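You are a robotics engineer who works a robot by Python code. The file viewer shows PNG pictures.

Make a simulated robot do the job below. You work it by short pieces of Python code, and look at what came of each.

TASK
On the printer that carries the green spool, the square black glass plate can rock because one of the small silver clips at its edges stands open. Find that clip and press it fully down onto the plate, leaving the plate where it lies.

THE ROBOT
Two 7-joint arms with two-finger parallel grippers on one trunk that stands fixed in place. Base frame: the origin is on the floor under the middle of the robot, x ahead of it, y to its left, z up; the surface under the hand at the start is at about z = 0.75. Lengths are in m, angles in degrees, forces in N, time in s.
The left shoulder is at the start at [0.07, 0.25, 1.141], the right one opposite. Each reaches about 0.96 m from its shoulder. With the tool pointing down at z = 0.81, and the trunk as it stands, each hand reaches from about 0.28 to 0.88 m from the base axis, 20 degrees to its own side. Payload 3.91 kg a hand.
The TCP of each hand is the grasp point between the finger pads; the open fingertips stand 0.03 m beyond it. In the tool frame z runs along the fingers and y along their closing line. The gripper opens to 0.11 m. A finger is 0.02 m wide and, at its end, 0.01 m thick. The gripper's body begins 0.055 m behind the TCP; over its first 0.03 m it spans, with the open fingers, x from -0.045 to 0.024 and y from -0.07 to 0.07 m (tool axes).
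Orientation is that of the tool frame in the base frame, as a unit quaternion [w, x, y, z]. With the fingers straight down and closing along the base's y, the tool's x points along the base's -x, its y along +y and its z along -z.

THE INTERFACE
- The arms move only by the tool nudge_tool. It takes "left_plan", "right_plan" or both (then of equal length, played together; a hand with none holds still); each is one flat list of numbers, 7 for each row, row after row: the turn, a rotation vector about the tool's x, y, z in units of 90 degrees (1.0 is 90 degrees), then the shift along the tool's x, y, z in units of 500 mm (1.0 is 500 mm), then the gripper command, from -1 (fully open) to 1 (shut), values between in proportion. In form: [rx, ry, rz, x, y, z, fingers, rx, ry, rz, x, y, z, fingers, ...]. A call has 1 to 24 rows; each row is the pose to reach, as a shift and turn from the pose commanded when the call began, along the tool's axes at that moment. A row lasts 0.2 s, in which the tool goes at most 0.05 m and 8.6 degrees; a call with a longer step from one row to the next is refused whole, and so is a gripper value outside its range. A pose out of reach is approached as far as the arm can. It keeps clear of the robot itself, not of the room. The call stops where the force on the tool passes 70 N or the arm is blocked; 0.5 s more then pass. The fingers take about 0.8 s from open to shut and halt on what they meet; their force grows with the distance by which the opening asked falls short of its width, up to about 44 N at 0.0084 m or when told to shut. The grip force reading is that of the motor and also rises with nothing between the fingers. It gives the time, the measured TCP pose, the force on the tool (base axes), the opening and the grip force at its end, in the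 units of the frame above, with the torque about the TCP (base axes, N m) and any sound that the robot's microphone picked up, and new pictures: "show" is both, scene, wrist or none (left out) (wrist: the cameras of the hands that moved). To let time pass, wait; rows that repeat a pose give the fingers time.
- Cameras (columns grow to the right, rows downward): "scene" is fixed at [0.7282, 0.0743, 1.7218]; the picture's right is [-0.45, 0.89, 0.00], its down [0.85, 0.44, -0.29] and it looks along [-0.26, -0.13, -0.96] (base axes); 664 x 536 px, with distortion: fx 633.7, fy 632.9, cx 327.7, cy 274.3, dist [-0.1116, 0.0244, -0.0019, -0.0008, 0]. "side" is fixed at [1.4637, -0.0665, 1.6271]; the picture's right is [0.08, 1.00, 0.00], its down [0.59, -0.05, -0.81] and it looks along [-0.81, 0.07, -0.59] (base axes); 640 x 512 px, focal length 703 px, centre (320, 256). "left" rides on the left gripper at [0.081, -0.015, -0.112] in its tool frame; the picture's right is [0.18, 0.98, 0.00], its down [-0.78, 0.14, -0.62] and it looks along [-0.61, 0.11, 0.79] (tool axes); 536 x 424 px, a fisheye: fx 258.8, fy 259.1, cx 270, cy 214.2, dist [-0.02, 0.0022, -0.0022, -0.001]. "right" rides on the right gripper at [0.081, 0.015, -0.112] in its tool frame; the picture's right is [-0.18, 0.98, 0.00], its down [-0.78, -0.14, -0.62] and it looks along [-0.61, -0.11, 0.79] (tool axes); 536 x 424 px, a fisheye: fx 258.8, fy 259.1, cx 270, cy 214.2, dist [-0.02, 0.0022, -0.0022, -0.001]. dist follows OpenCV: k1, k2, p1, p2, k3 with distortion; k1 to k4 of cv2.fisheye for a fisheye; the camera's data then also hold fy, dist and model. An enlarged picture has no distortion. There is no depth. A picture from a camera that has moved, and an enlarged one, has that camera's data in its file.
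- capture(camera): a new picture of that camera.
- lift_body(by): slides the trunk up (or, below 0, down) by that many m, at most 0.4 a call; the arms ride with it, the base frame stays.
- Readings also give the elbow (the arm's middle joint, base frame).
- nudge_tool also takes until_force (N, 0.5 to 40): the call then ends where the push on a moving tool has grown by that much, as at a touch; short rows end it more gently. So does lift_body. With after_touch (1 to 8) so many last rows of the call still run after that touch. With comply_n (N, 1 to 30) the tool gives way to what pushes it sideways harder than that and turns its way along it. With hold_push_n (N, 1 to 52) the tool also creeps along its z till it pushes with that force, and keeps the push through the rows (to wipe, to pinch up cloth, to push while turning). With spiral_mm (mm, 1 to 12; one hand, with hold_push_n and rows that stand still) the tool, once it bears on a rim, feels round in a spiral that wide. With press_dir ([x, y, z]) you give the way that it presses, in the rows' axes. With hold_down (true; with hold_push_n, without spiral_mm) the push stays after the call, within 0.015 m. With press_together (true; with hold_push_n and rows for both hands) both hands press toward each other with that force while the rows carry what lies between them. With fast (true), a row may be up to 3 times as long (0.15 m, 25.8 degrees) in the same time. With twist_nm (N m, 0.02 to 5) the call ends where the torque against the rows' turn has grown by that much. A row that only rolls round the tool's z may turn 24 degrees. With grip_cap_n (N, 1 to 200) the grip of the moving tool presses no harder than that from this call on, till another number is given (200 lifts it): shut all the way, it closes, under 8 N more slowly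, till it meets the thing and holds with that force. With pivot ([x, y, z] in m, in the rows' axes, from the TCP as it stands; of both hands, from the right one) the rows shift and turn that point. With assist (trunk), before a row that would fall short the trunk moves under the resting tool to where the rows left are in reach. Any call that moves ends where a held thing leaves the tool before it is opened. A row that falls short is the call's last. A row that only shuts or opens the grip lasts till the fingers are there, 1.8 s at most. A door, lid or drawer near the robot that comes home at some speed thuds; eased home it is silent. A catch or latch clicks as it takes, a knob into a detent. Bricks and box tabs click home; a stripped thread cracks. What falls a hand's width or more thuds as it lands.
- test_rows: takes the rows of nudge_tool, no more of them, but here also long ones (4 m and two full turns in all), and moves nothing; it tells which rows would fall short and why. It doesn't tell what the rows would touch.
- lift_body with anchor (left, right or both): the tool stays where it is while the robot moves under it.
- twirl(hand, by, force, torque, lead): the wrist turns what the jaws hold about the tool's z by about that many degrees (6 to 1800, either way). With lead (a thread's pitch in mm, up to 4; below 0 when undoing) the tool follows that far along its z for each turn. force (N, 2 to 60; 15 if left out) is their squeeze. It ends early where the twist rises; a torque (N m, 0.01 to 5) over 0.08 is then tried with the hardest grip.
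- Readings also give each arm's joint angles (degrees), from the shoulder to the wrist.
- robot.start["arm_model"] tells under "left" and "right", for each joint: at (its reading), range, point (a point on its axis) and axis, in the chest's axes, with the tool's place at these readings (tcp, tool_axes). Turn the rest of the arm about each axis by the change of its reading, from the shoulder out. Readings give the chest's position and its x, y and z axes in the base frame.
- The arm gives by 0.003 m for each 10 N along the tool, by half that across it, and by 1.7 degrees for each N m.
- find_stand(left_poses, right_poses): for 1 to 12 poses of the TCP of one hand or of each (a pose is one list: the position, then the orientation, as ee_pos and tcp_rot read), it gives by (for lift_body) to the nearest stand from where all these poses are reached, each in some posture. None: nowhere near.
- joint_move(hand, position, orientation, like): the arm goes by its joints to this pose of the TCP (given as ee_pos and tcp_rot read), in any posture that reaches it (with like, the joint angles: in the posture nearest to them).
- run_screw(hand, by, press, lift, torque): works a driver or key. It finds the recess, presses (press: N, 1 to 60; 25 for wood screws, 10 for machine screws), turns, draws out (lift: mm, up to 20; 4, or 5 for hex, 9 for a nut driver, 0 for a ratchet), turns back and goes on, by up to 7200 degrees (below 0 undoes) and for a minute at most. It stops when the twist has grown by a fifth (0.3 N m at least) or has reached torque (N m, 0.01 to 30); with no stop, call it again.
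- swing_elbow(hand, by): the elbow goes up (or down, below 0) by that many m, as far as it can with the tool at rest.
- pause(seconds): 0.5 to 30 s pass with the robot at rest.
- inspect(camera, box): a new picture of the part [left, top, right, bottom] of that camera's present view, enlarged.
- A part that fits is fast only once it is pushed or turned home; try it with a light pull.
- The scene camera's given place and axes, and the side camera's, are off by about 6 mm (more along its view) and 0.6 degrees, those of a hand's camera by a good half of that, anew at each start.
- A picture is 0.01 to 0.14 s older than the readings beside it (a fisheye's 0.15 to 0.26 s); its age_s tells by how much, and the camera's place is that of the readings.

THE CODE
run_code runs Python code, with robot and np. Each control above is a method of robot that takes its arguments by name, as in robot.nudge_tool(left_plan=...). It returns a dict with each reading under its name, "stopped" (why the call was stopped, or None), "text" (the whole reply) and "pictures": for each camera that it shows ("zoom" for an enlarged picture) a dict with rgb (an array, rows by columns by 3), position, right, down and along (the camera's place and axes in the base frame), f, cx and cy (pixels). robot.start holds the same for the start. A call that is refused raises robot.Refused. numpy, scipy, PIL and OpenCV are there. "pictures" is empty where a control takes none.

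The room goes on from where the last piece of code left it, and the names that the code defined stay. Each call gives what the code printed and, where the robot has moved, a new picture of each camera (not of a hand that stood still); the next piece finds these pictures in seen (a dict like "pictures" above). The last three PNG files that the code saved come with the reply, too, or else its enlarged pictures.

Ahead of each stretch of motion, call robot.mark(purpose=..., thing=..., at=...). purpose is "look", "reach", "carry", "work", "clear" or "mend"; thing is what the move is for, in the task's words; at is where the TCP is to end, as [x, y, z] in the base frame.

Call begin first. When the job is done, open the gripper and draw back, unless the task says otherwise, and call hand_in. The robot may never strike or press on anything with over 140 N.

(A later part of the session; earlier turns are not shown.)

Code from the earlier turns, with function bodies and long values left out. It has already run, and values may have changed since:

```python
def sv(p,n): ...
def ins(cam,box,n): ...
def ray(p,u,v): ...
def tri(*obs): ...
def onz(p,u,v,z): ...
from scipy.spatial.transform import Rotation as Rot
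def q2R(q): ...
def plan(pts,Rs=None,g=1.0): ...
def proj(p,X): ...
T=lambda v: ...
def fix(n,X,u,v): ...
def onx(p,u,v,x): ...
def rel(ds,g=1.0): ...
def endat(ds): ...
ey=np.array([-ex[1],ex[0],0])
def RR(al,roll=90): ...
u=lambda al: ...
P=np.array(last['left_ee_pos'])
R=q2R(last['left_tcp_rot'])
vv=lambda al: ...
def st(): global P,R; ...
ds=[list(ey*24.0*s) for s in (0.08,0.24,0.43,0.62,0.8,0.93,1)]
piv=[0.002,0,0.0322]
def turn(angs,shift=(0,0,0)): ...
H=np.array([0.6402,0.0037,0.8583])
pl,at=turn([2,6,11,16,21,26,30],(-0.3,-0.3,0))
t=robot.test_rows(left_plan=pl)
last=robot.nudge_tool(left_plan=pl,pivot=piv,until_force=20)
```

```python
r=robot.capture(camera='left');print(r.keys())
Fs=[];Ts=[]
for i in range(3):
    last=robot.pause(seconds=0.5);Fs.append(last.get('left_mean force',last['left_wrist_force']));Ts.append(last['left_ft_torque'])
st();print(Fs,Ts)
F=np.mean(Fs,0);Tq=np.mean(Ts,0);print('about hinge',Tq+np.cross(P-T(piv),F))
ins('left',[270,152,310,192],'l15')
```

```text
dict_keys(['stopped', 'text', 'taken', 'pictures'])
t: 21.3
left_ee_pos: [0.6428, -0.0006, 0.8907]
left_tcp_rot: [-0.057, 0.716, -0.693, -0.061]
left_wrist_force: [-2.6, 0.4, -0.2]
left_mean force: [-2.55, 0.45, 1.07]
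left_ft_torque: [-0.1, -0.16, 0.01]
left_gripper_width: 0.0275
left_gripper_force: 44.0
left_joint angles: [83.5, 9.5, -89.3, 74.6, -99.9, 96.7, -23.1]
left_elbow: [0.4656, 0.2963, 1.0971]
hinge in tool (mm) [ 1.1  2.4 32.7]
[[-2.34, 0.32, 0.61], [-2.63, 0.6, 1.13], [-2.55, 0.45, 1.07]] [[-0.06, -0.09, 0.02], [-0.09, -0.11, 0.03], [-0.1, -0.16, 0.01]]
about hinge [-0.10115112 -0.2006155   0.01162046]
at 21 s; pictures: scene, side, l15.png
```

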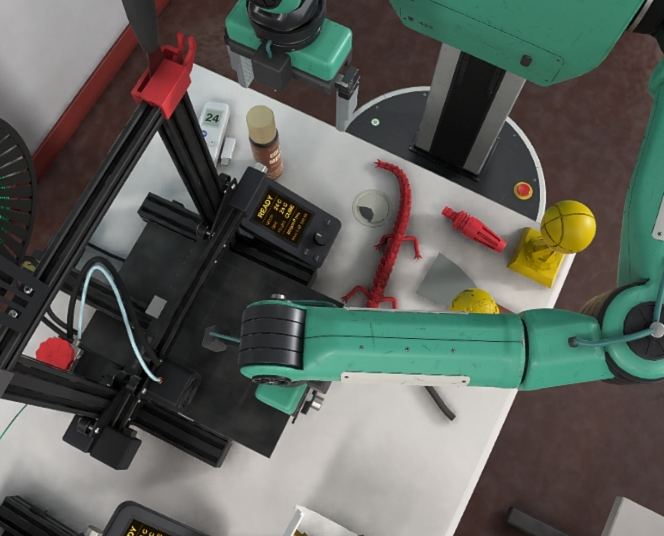

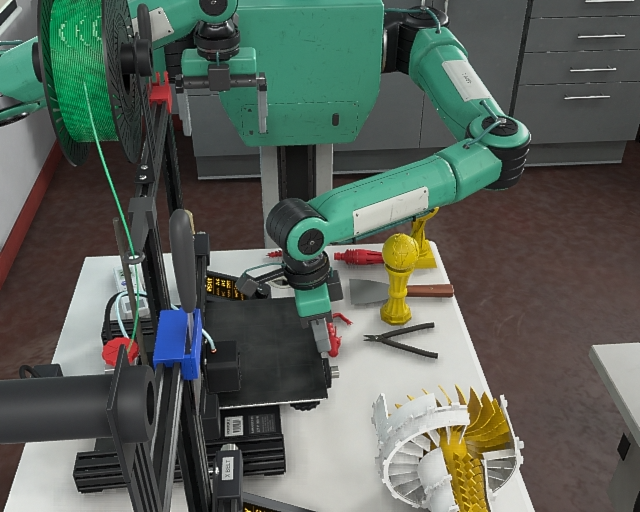

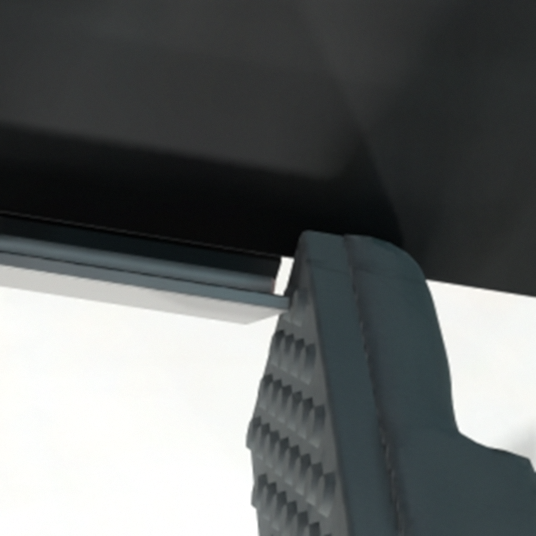

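```python
g2=1-2*0.036/0.11
ds=[[0,0,0],[0,0,0],[0,0,3]]
robot.mark(purpose='clear',thing='open silver clip',at=endat(ds))
last=robot.nudge_tool(left_plan=rel(ds,g2));print(last['stopped']);st()
ins('left',[225,115,315,205],'l16')
ins('side',[316,336,336,356],'d14')
ins('right',[338,195,373,230],'r7')
```

```text
None
t: 23.3
left_ee_pos: [0.6395, 0.001, 0.8925]
left_tcp_rot: [-0.057, 0.716, -0.693, -0.062]
left_wrist_force: [-0.2, 0.7, 0.1]
left_ft_torque: [0.0, 0.0, -0.02]
left_gripper_width: 0.0356
left_gripper_force: 0.0
left_joint angles: [83.7, 9.6, -89.2, 75.0, -99.8, 97.0, -23.0]
left_elbow: [0.4646, 0.2966, 1.1001]
hinge in tool (mm) [ 3.1 -0.9 34.2]
at 23 s; pictures: scene, left, side, l16.png, d14.png, r7.png
```

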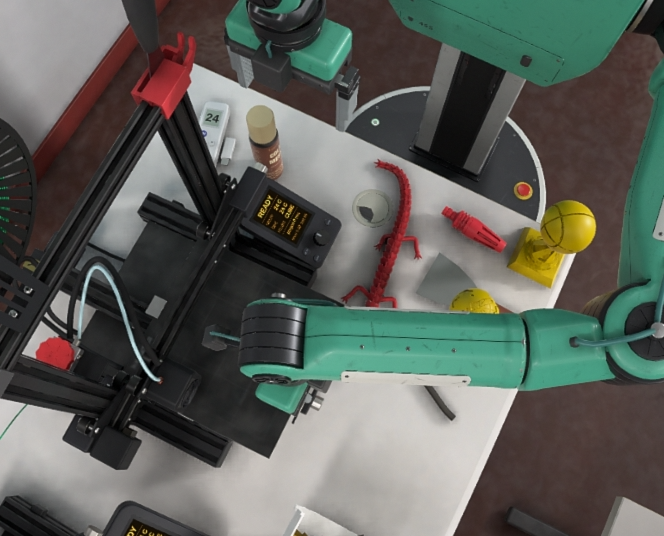

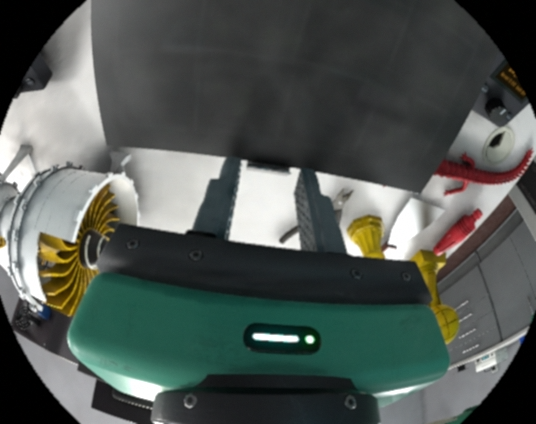

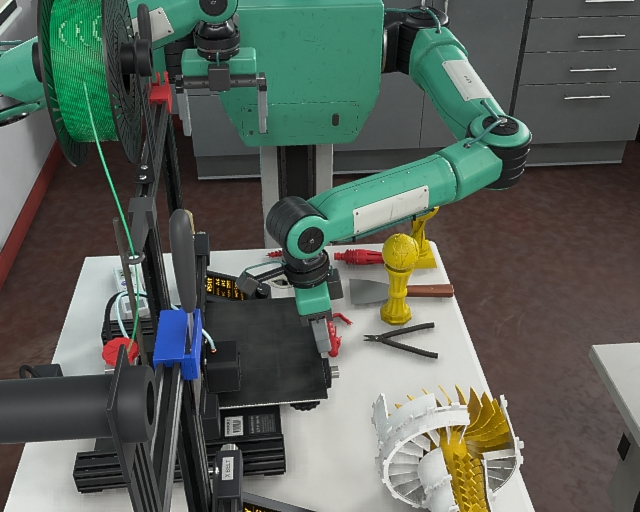

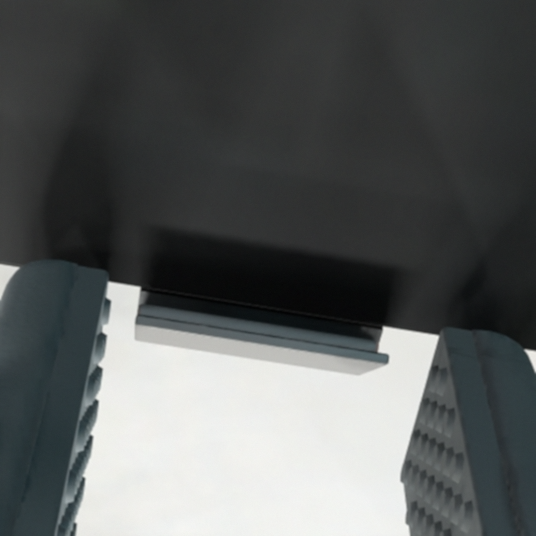

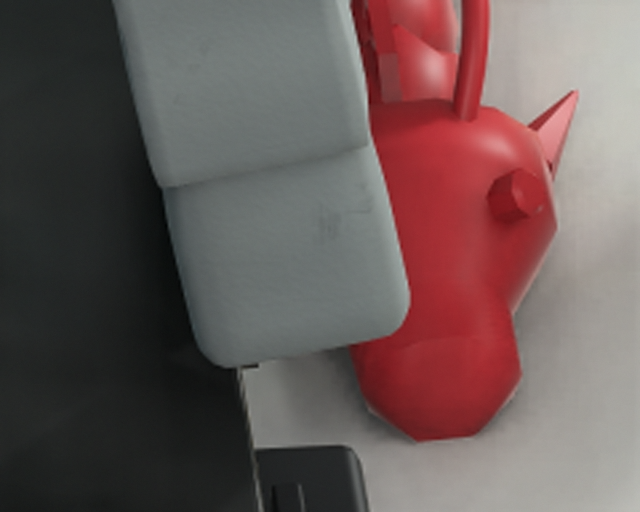

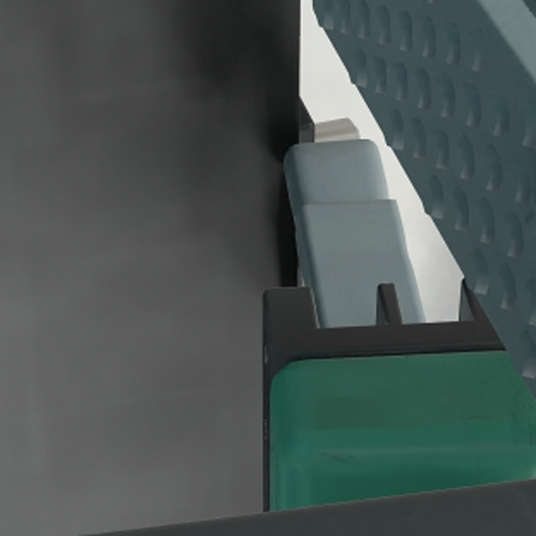

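```python
tip0=T([0,0,0.03]);print(tip0)
tips=[[0.6398,0.0058,0.869],[0.640,0.004,0.875],[0.6404,0.000,0.877],[0.6408,-0.004,0.877],[0.641,-0.0065,0.876],[0.641,-0.007,0.874]]
als=[-9,-7,-4.5,-2,-0.5,0]
Rs=[RR(a_) for a_ in als]
pts=[np.array(t_)-Ri.apply([0,0,0.03]) for t_,Ri in zip(tips,Rs)]
robot.mark(purpose='reach',thing='open silver clip',at=[float(x) for x in pts[-1]])
last=robot.nudge_tool(left_plan=plan(pts,Rs,[g2,g2,g2,g2,1,1]));print(last['stopped']);st()
ins('left',[225,115,315,205],'l17')
ins('side',[313,334,333,354],'d15')
ins('right',[338,195,373,230],'r8')
```

```text
[0.63920654 0.00602669 0.86292558]
None
t: 24.8
left_ee_pos: [0.6425, -0.0062, 0.9048]
left_tcp_rot: [-0.002, 0.715, -0.7, -0.001]
left_wrist_force: [0.2, 0.1, -0.1]
left_ft_torque: [-0.02, -0.01, 0.0]
left_gripper_width: 0.0003
left_gripper_force: 33.9
left_joint angles: [82.4, 12.6, -85.2, 77.8, -98.3, 91.5, -23.9]
left_elbow: [0.4619, 0.3159, 1.0912]
hinge in tool (mm) [-9.7  2.2 46.5]
at 25 s; pictures: scene, left, side, l17.png, d15.png, r8.png
```

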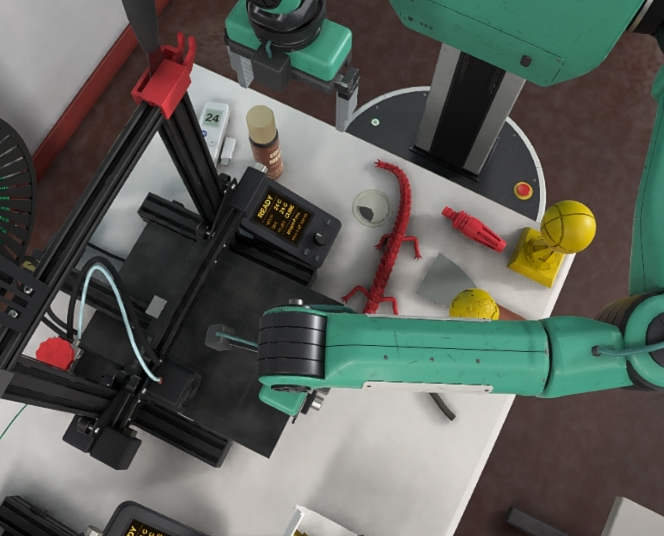

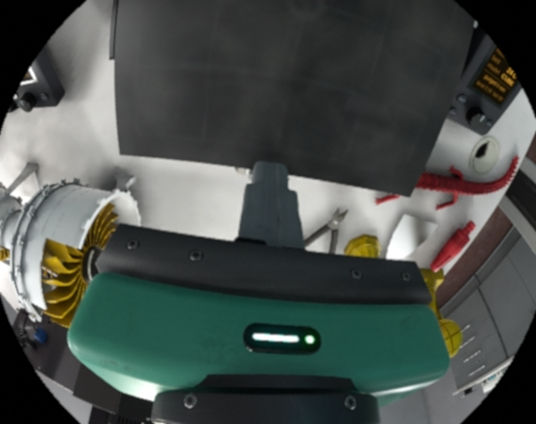

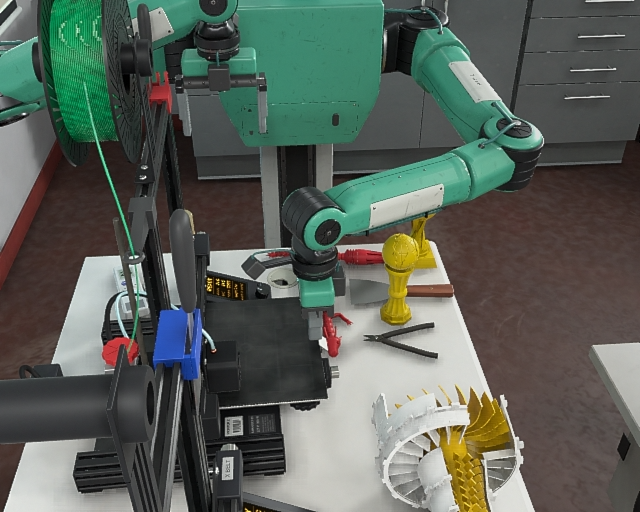

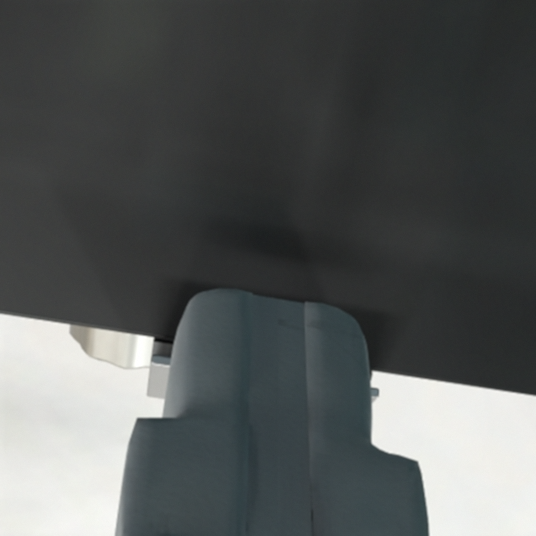

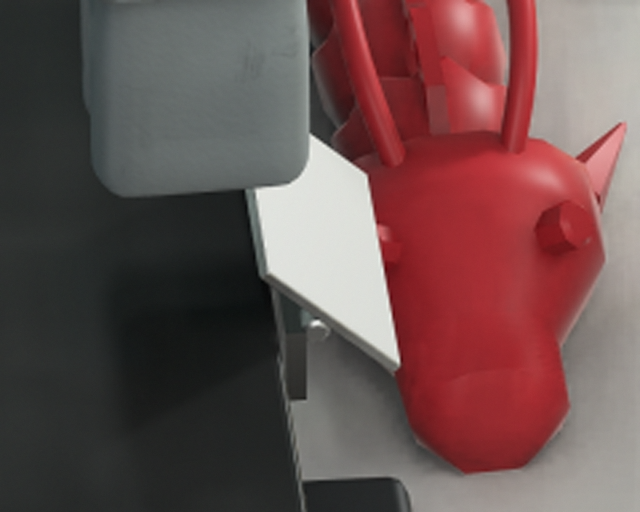

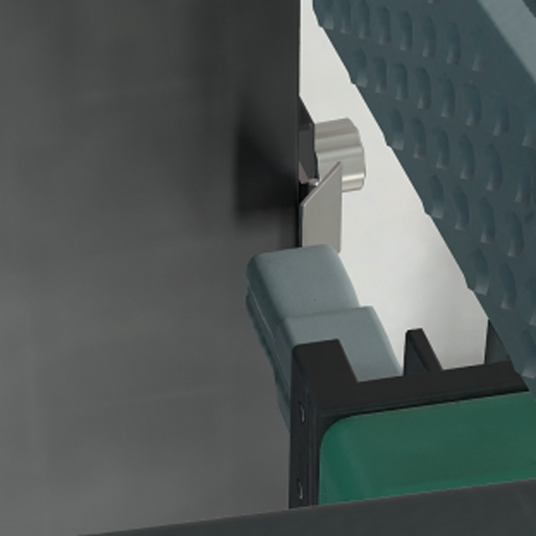

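```python
ds=[[0,0,-3],[0,0,-6],[0,-0.8,-8],[0,-1.5,-10],[0,-2,-12],[0,-2.2,-13.5],[0,-2.3,-15],[0,-2.3,-16.2],[0,-2.3,-17.4],[0,-2.3,-18.6],[0,-2.3,-19.8],[0,-2.3,-21]]
robot.mark(purpose='work',thing='open silver clip',at=[0.642,-0.009,0.890])
last=robot.nudge_tool(left_plan=rel(ds),until_force=15);print(last['stopped']);st()
ins('left',[225,115,315,205],'l18')
ins('side',[313,334,333,354],'d16')
ins('right',[338,195,373,230],'r9')
```

```text
stopped in row 12 (left hand): the force on the tool changed by as much as was asked; the commanded pose now lies on the row's line, as far along as the tool got
t: 28.1
left_ee_pos: [0.6438, -0.0108, 0.8907]
left_tcp_rot: [-0.004, 0.715, -0.699, 0.001]
left_wrist_force: [0.6, -0.3, 0.0]
left_ft_torque: [0.01, -0.01, -0.01]
left_gripper_width: 0.0003
left_gripper_force: 34.3
left_joint angles: [81.6, 12.1, -85.9, 77.0, -99.3, 90.5, -24.1]
left_elbow: [0.4611, 0.3133, 1.0839]
stopped in row 12 (left hand): the force on the tool changed by as much as was asked; the commanded pose now lies on the row's line, as far along as the tool got
hinge in tool (mm) [-14.4   3.5  32.4]
at 28 s; pictures: scene, left, side, l18.png, d16.png, r9.png
```

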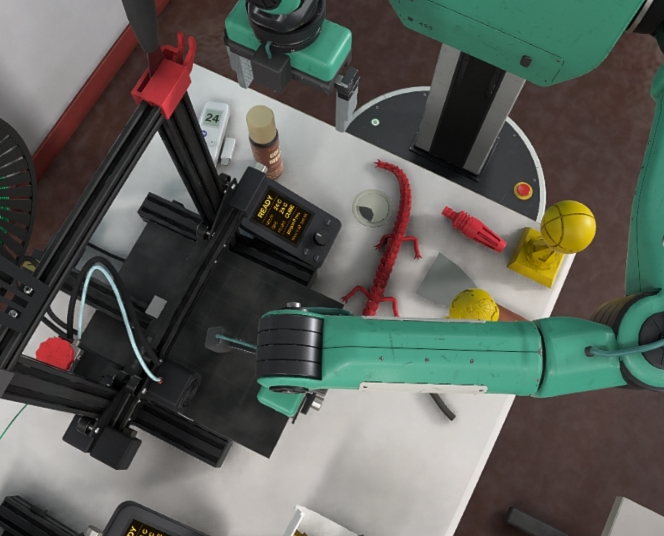

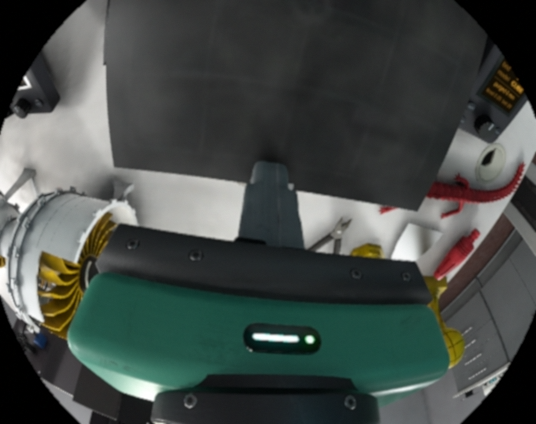

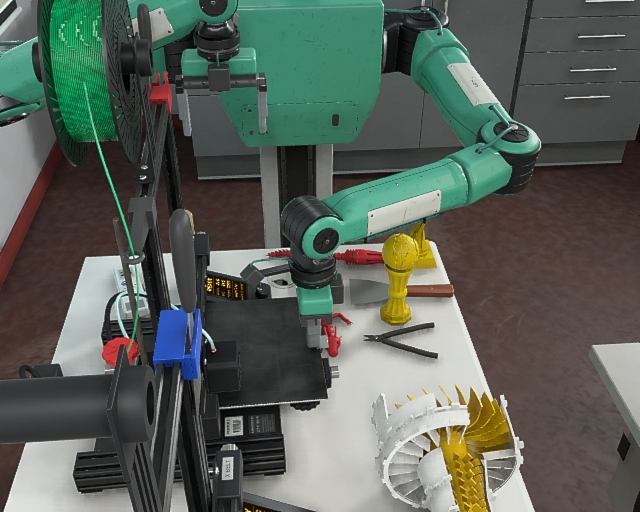

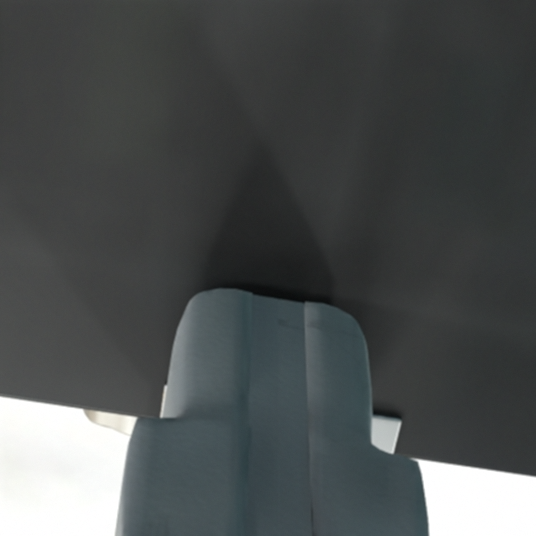

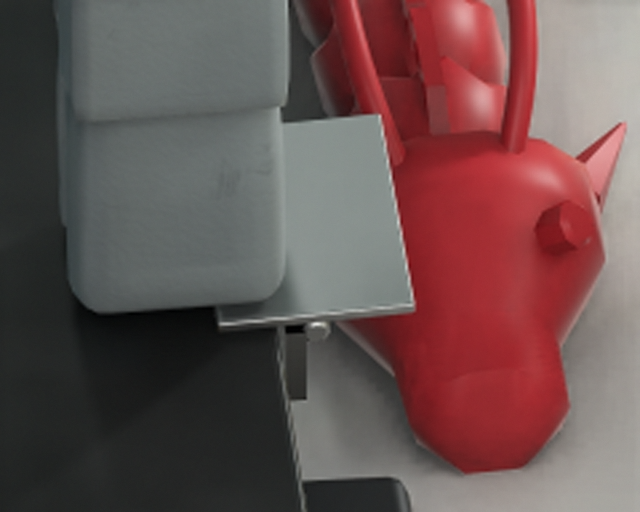

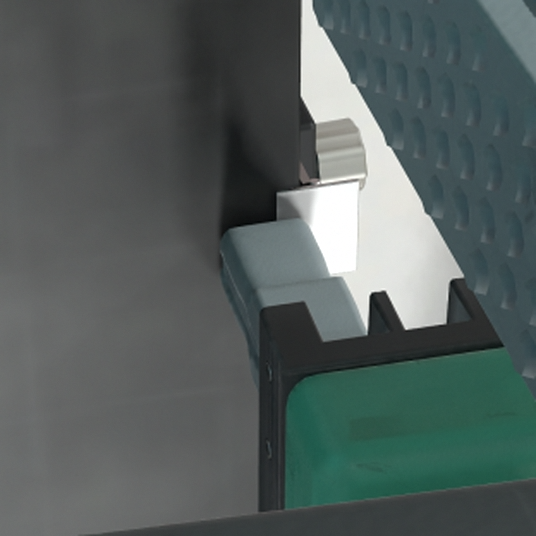

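```python
ds=[[0,0,8],[-1,3,28],[-5,14,55],[-14,38,85],[-26,72,110],[-39,108,128],[-50,140,138],[-57,160,142],[-60,168,143]]
robot.mark(purpose='clear',thing='silver clip',at=endat(ds))
last=robot.nudge_tool(left_plan=rel(ds,[1,1,1,-1,-1,-1,-1,-1,-1]));print(last['stopped']);st()
ins('side',[313,334,333,354],'d17')
ins('scene',[130,230,370,470],'a2')
ins('side',[190,280,360,420],'b4')
```

```text
None
t: 30.3
left_ee_pos: [0.5835, 0.1574, 1.0346]
left_tcp_rot: [-0.002, 0.714, -0.7, -0.002]
left_wrist_force: [-1.0, 0.1, -0.4]
left_ft_torque: [0.01, 0.0, 0.01]
left_gripper_width: 0.1094
left_gripper_force: 0.1
left_joint angles: [90.2, 36.4, -77.5, 100.3, -88.0, 102.6, -24.6]
left_elbow: [0.4041, 0.4716, 1.1484]
hinge in tool (mm) [155.8 -53.6 175.4]
at 30 s; pictures: scene, left, side, d17.png, a2.png, b4.png
```

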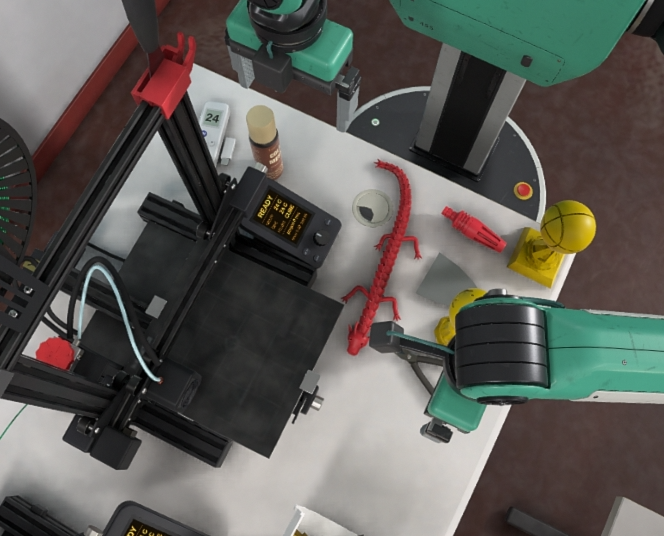

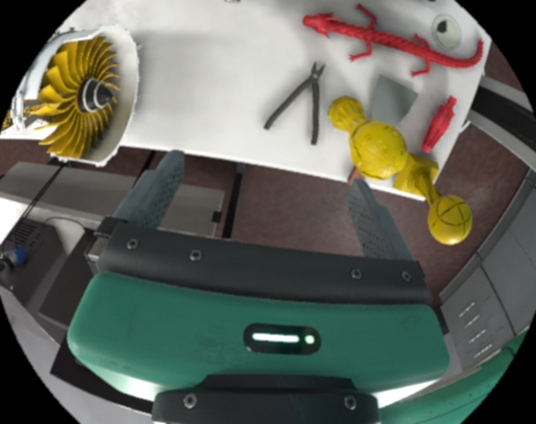

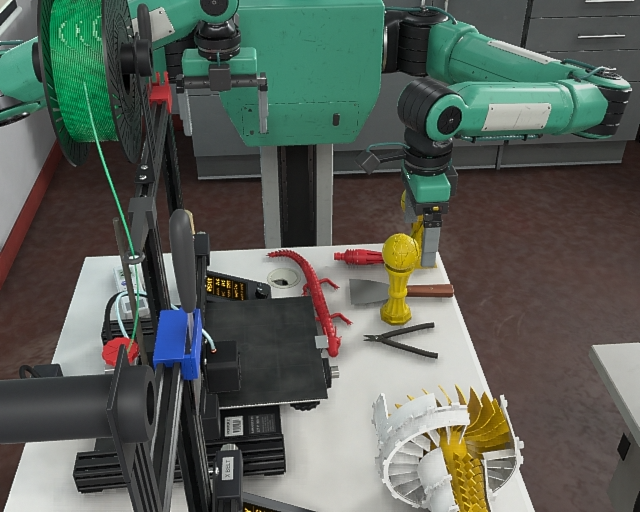

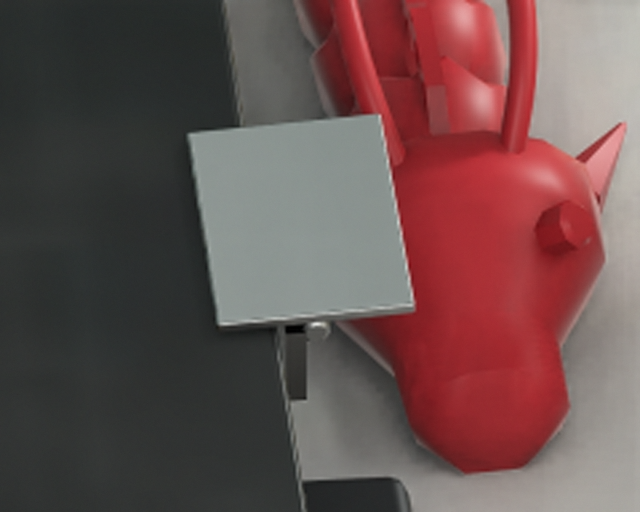

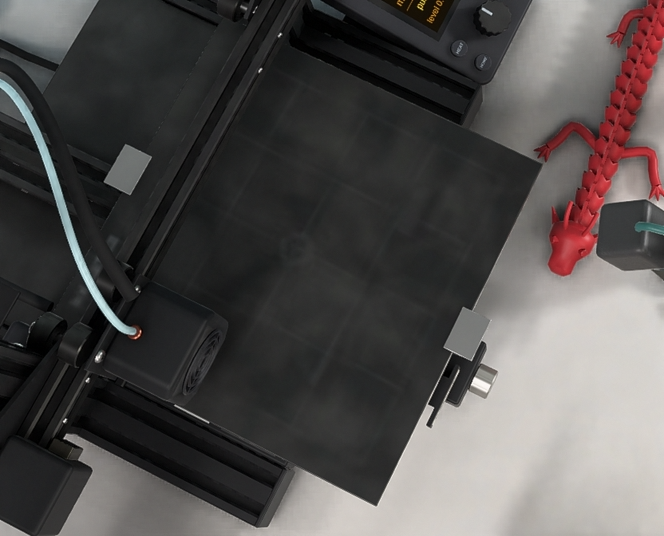

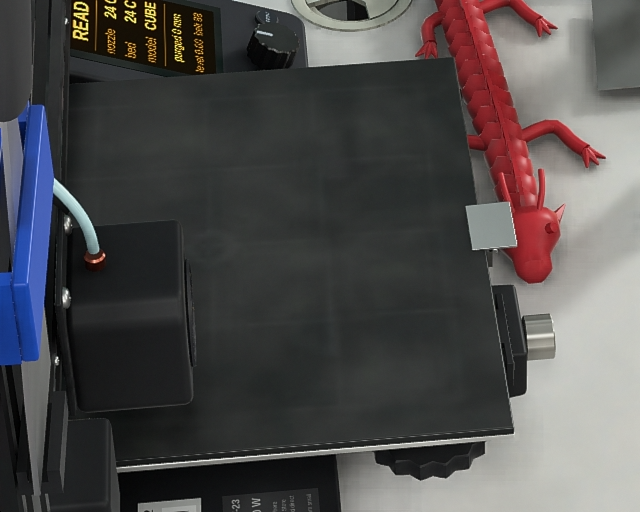

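```python
p1=onx('d17',219,323,0.6552+0.0003);p2=onx('d17',414,307,0.6552-0.0003)
print('clip tilt deg',np.degrees(np.arctan2(p1[2]-p2[2],p2[1]-p1[1])))
print('plate shift',onz('a2',543,162,0.855)-onz('a',545,163,0.855),onz('a2',377,505,0.855)-onz('a',380,505,0.855))
ins('scene',[282,358,337,413],'s6');ins('scene',[130,280,185,335],'s7');ins('right',[220,130,390,270],'c2')
```

```text
clip tilt deg -0.2968666673246614
plate shift [ 0.     -0.0015  0.    ] [ 0.0008 -0.0016  0.    ]
at 30 s; pictures: s6.png, s7.png, c2.png
```

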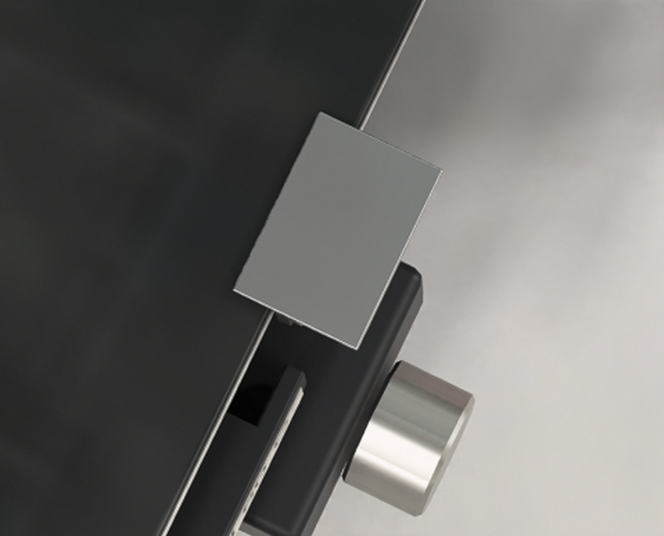

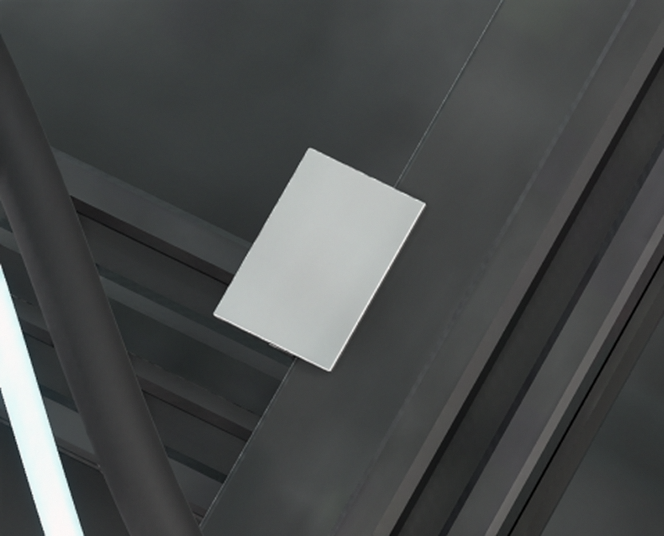

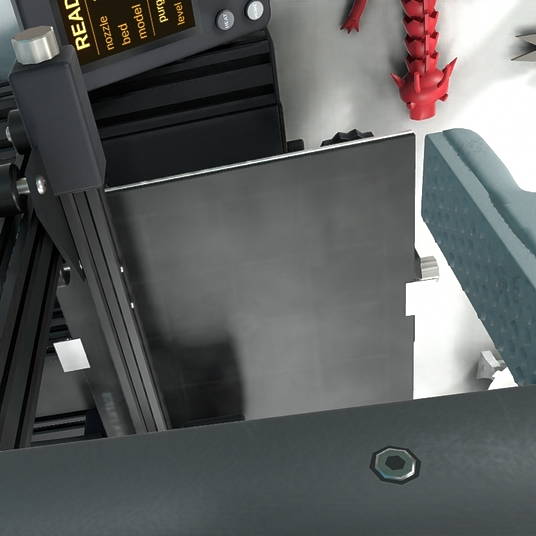

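Request:
hand_in()

```text
Handed in.
```

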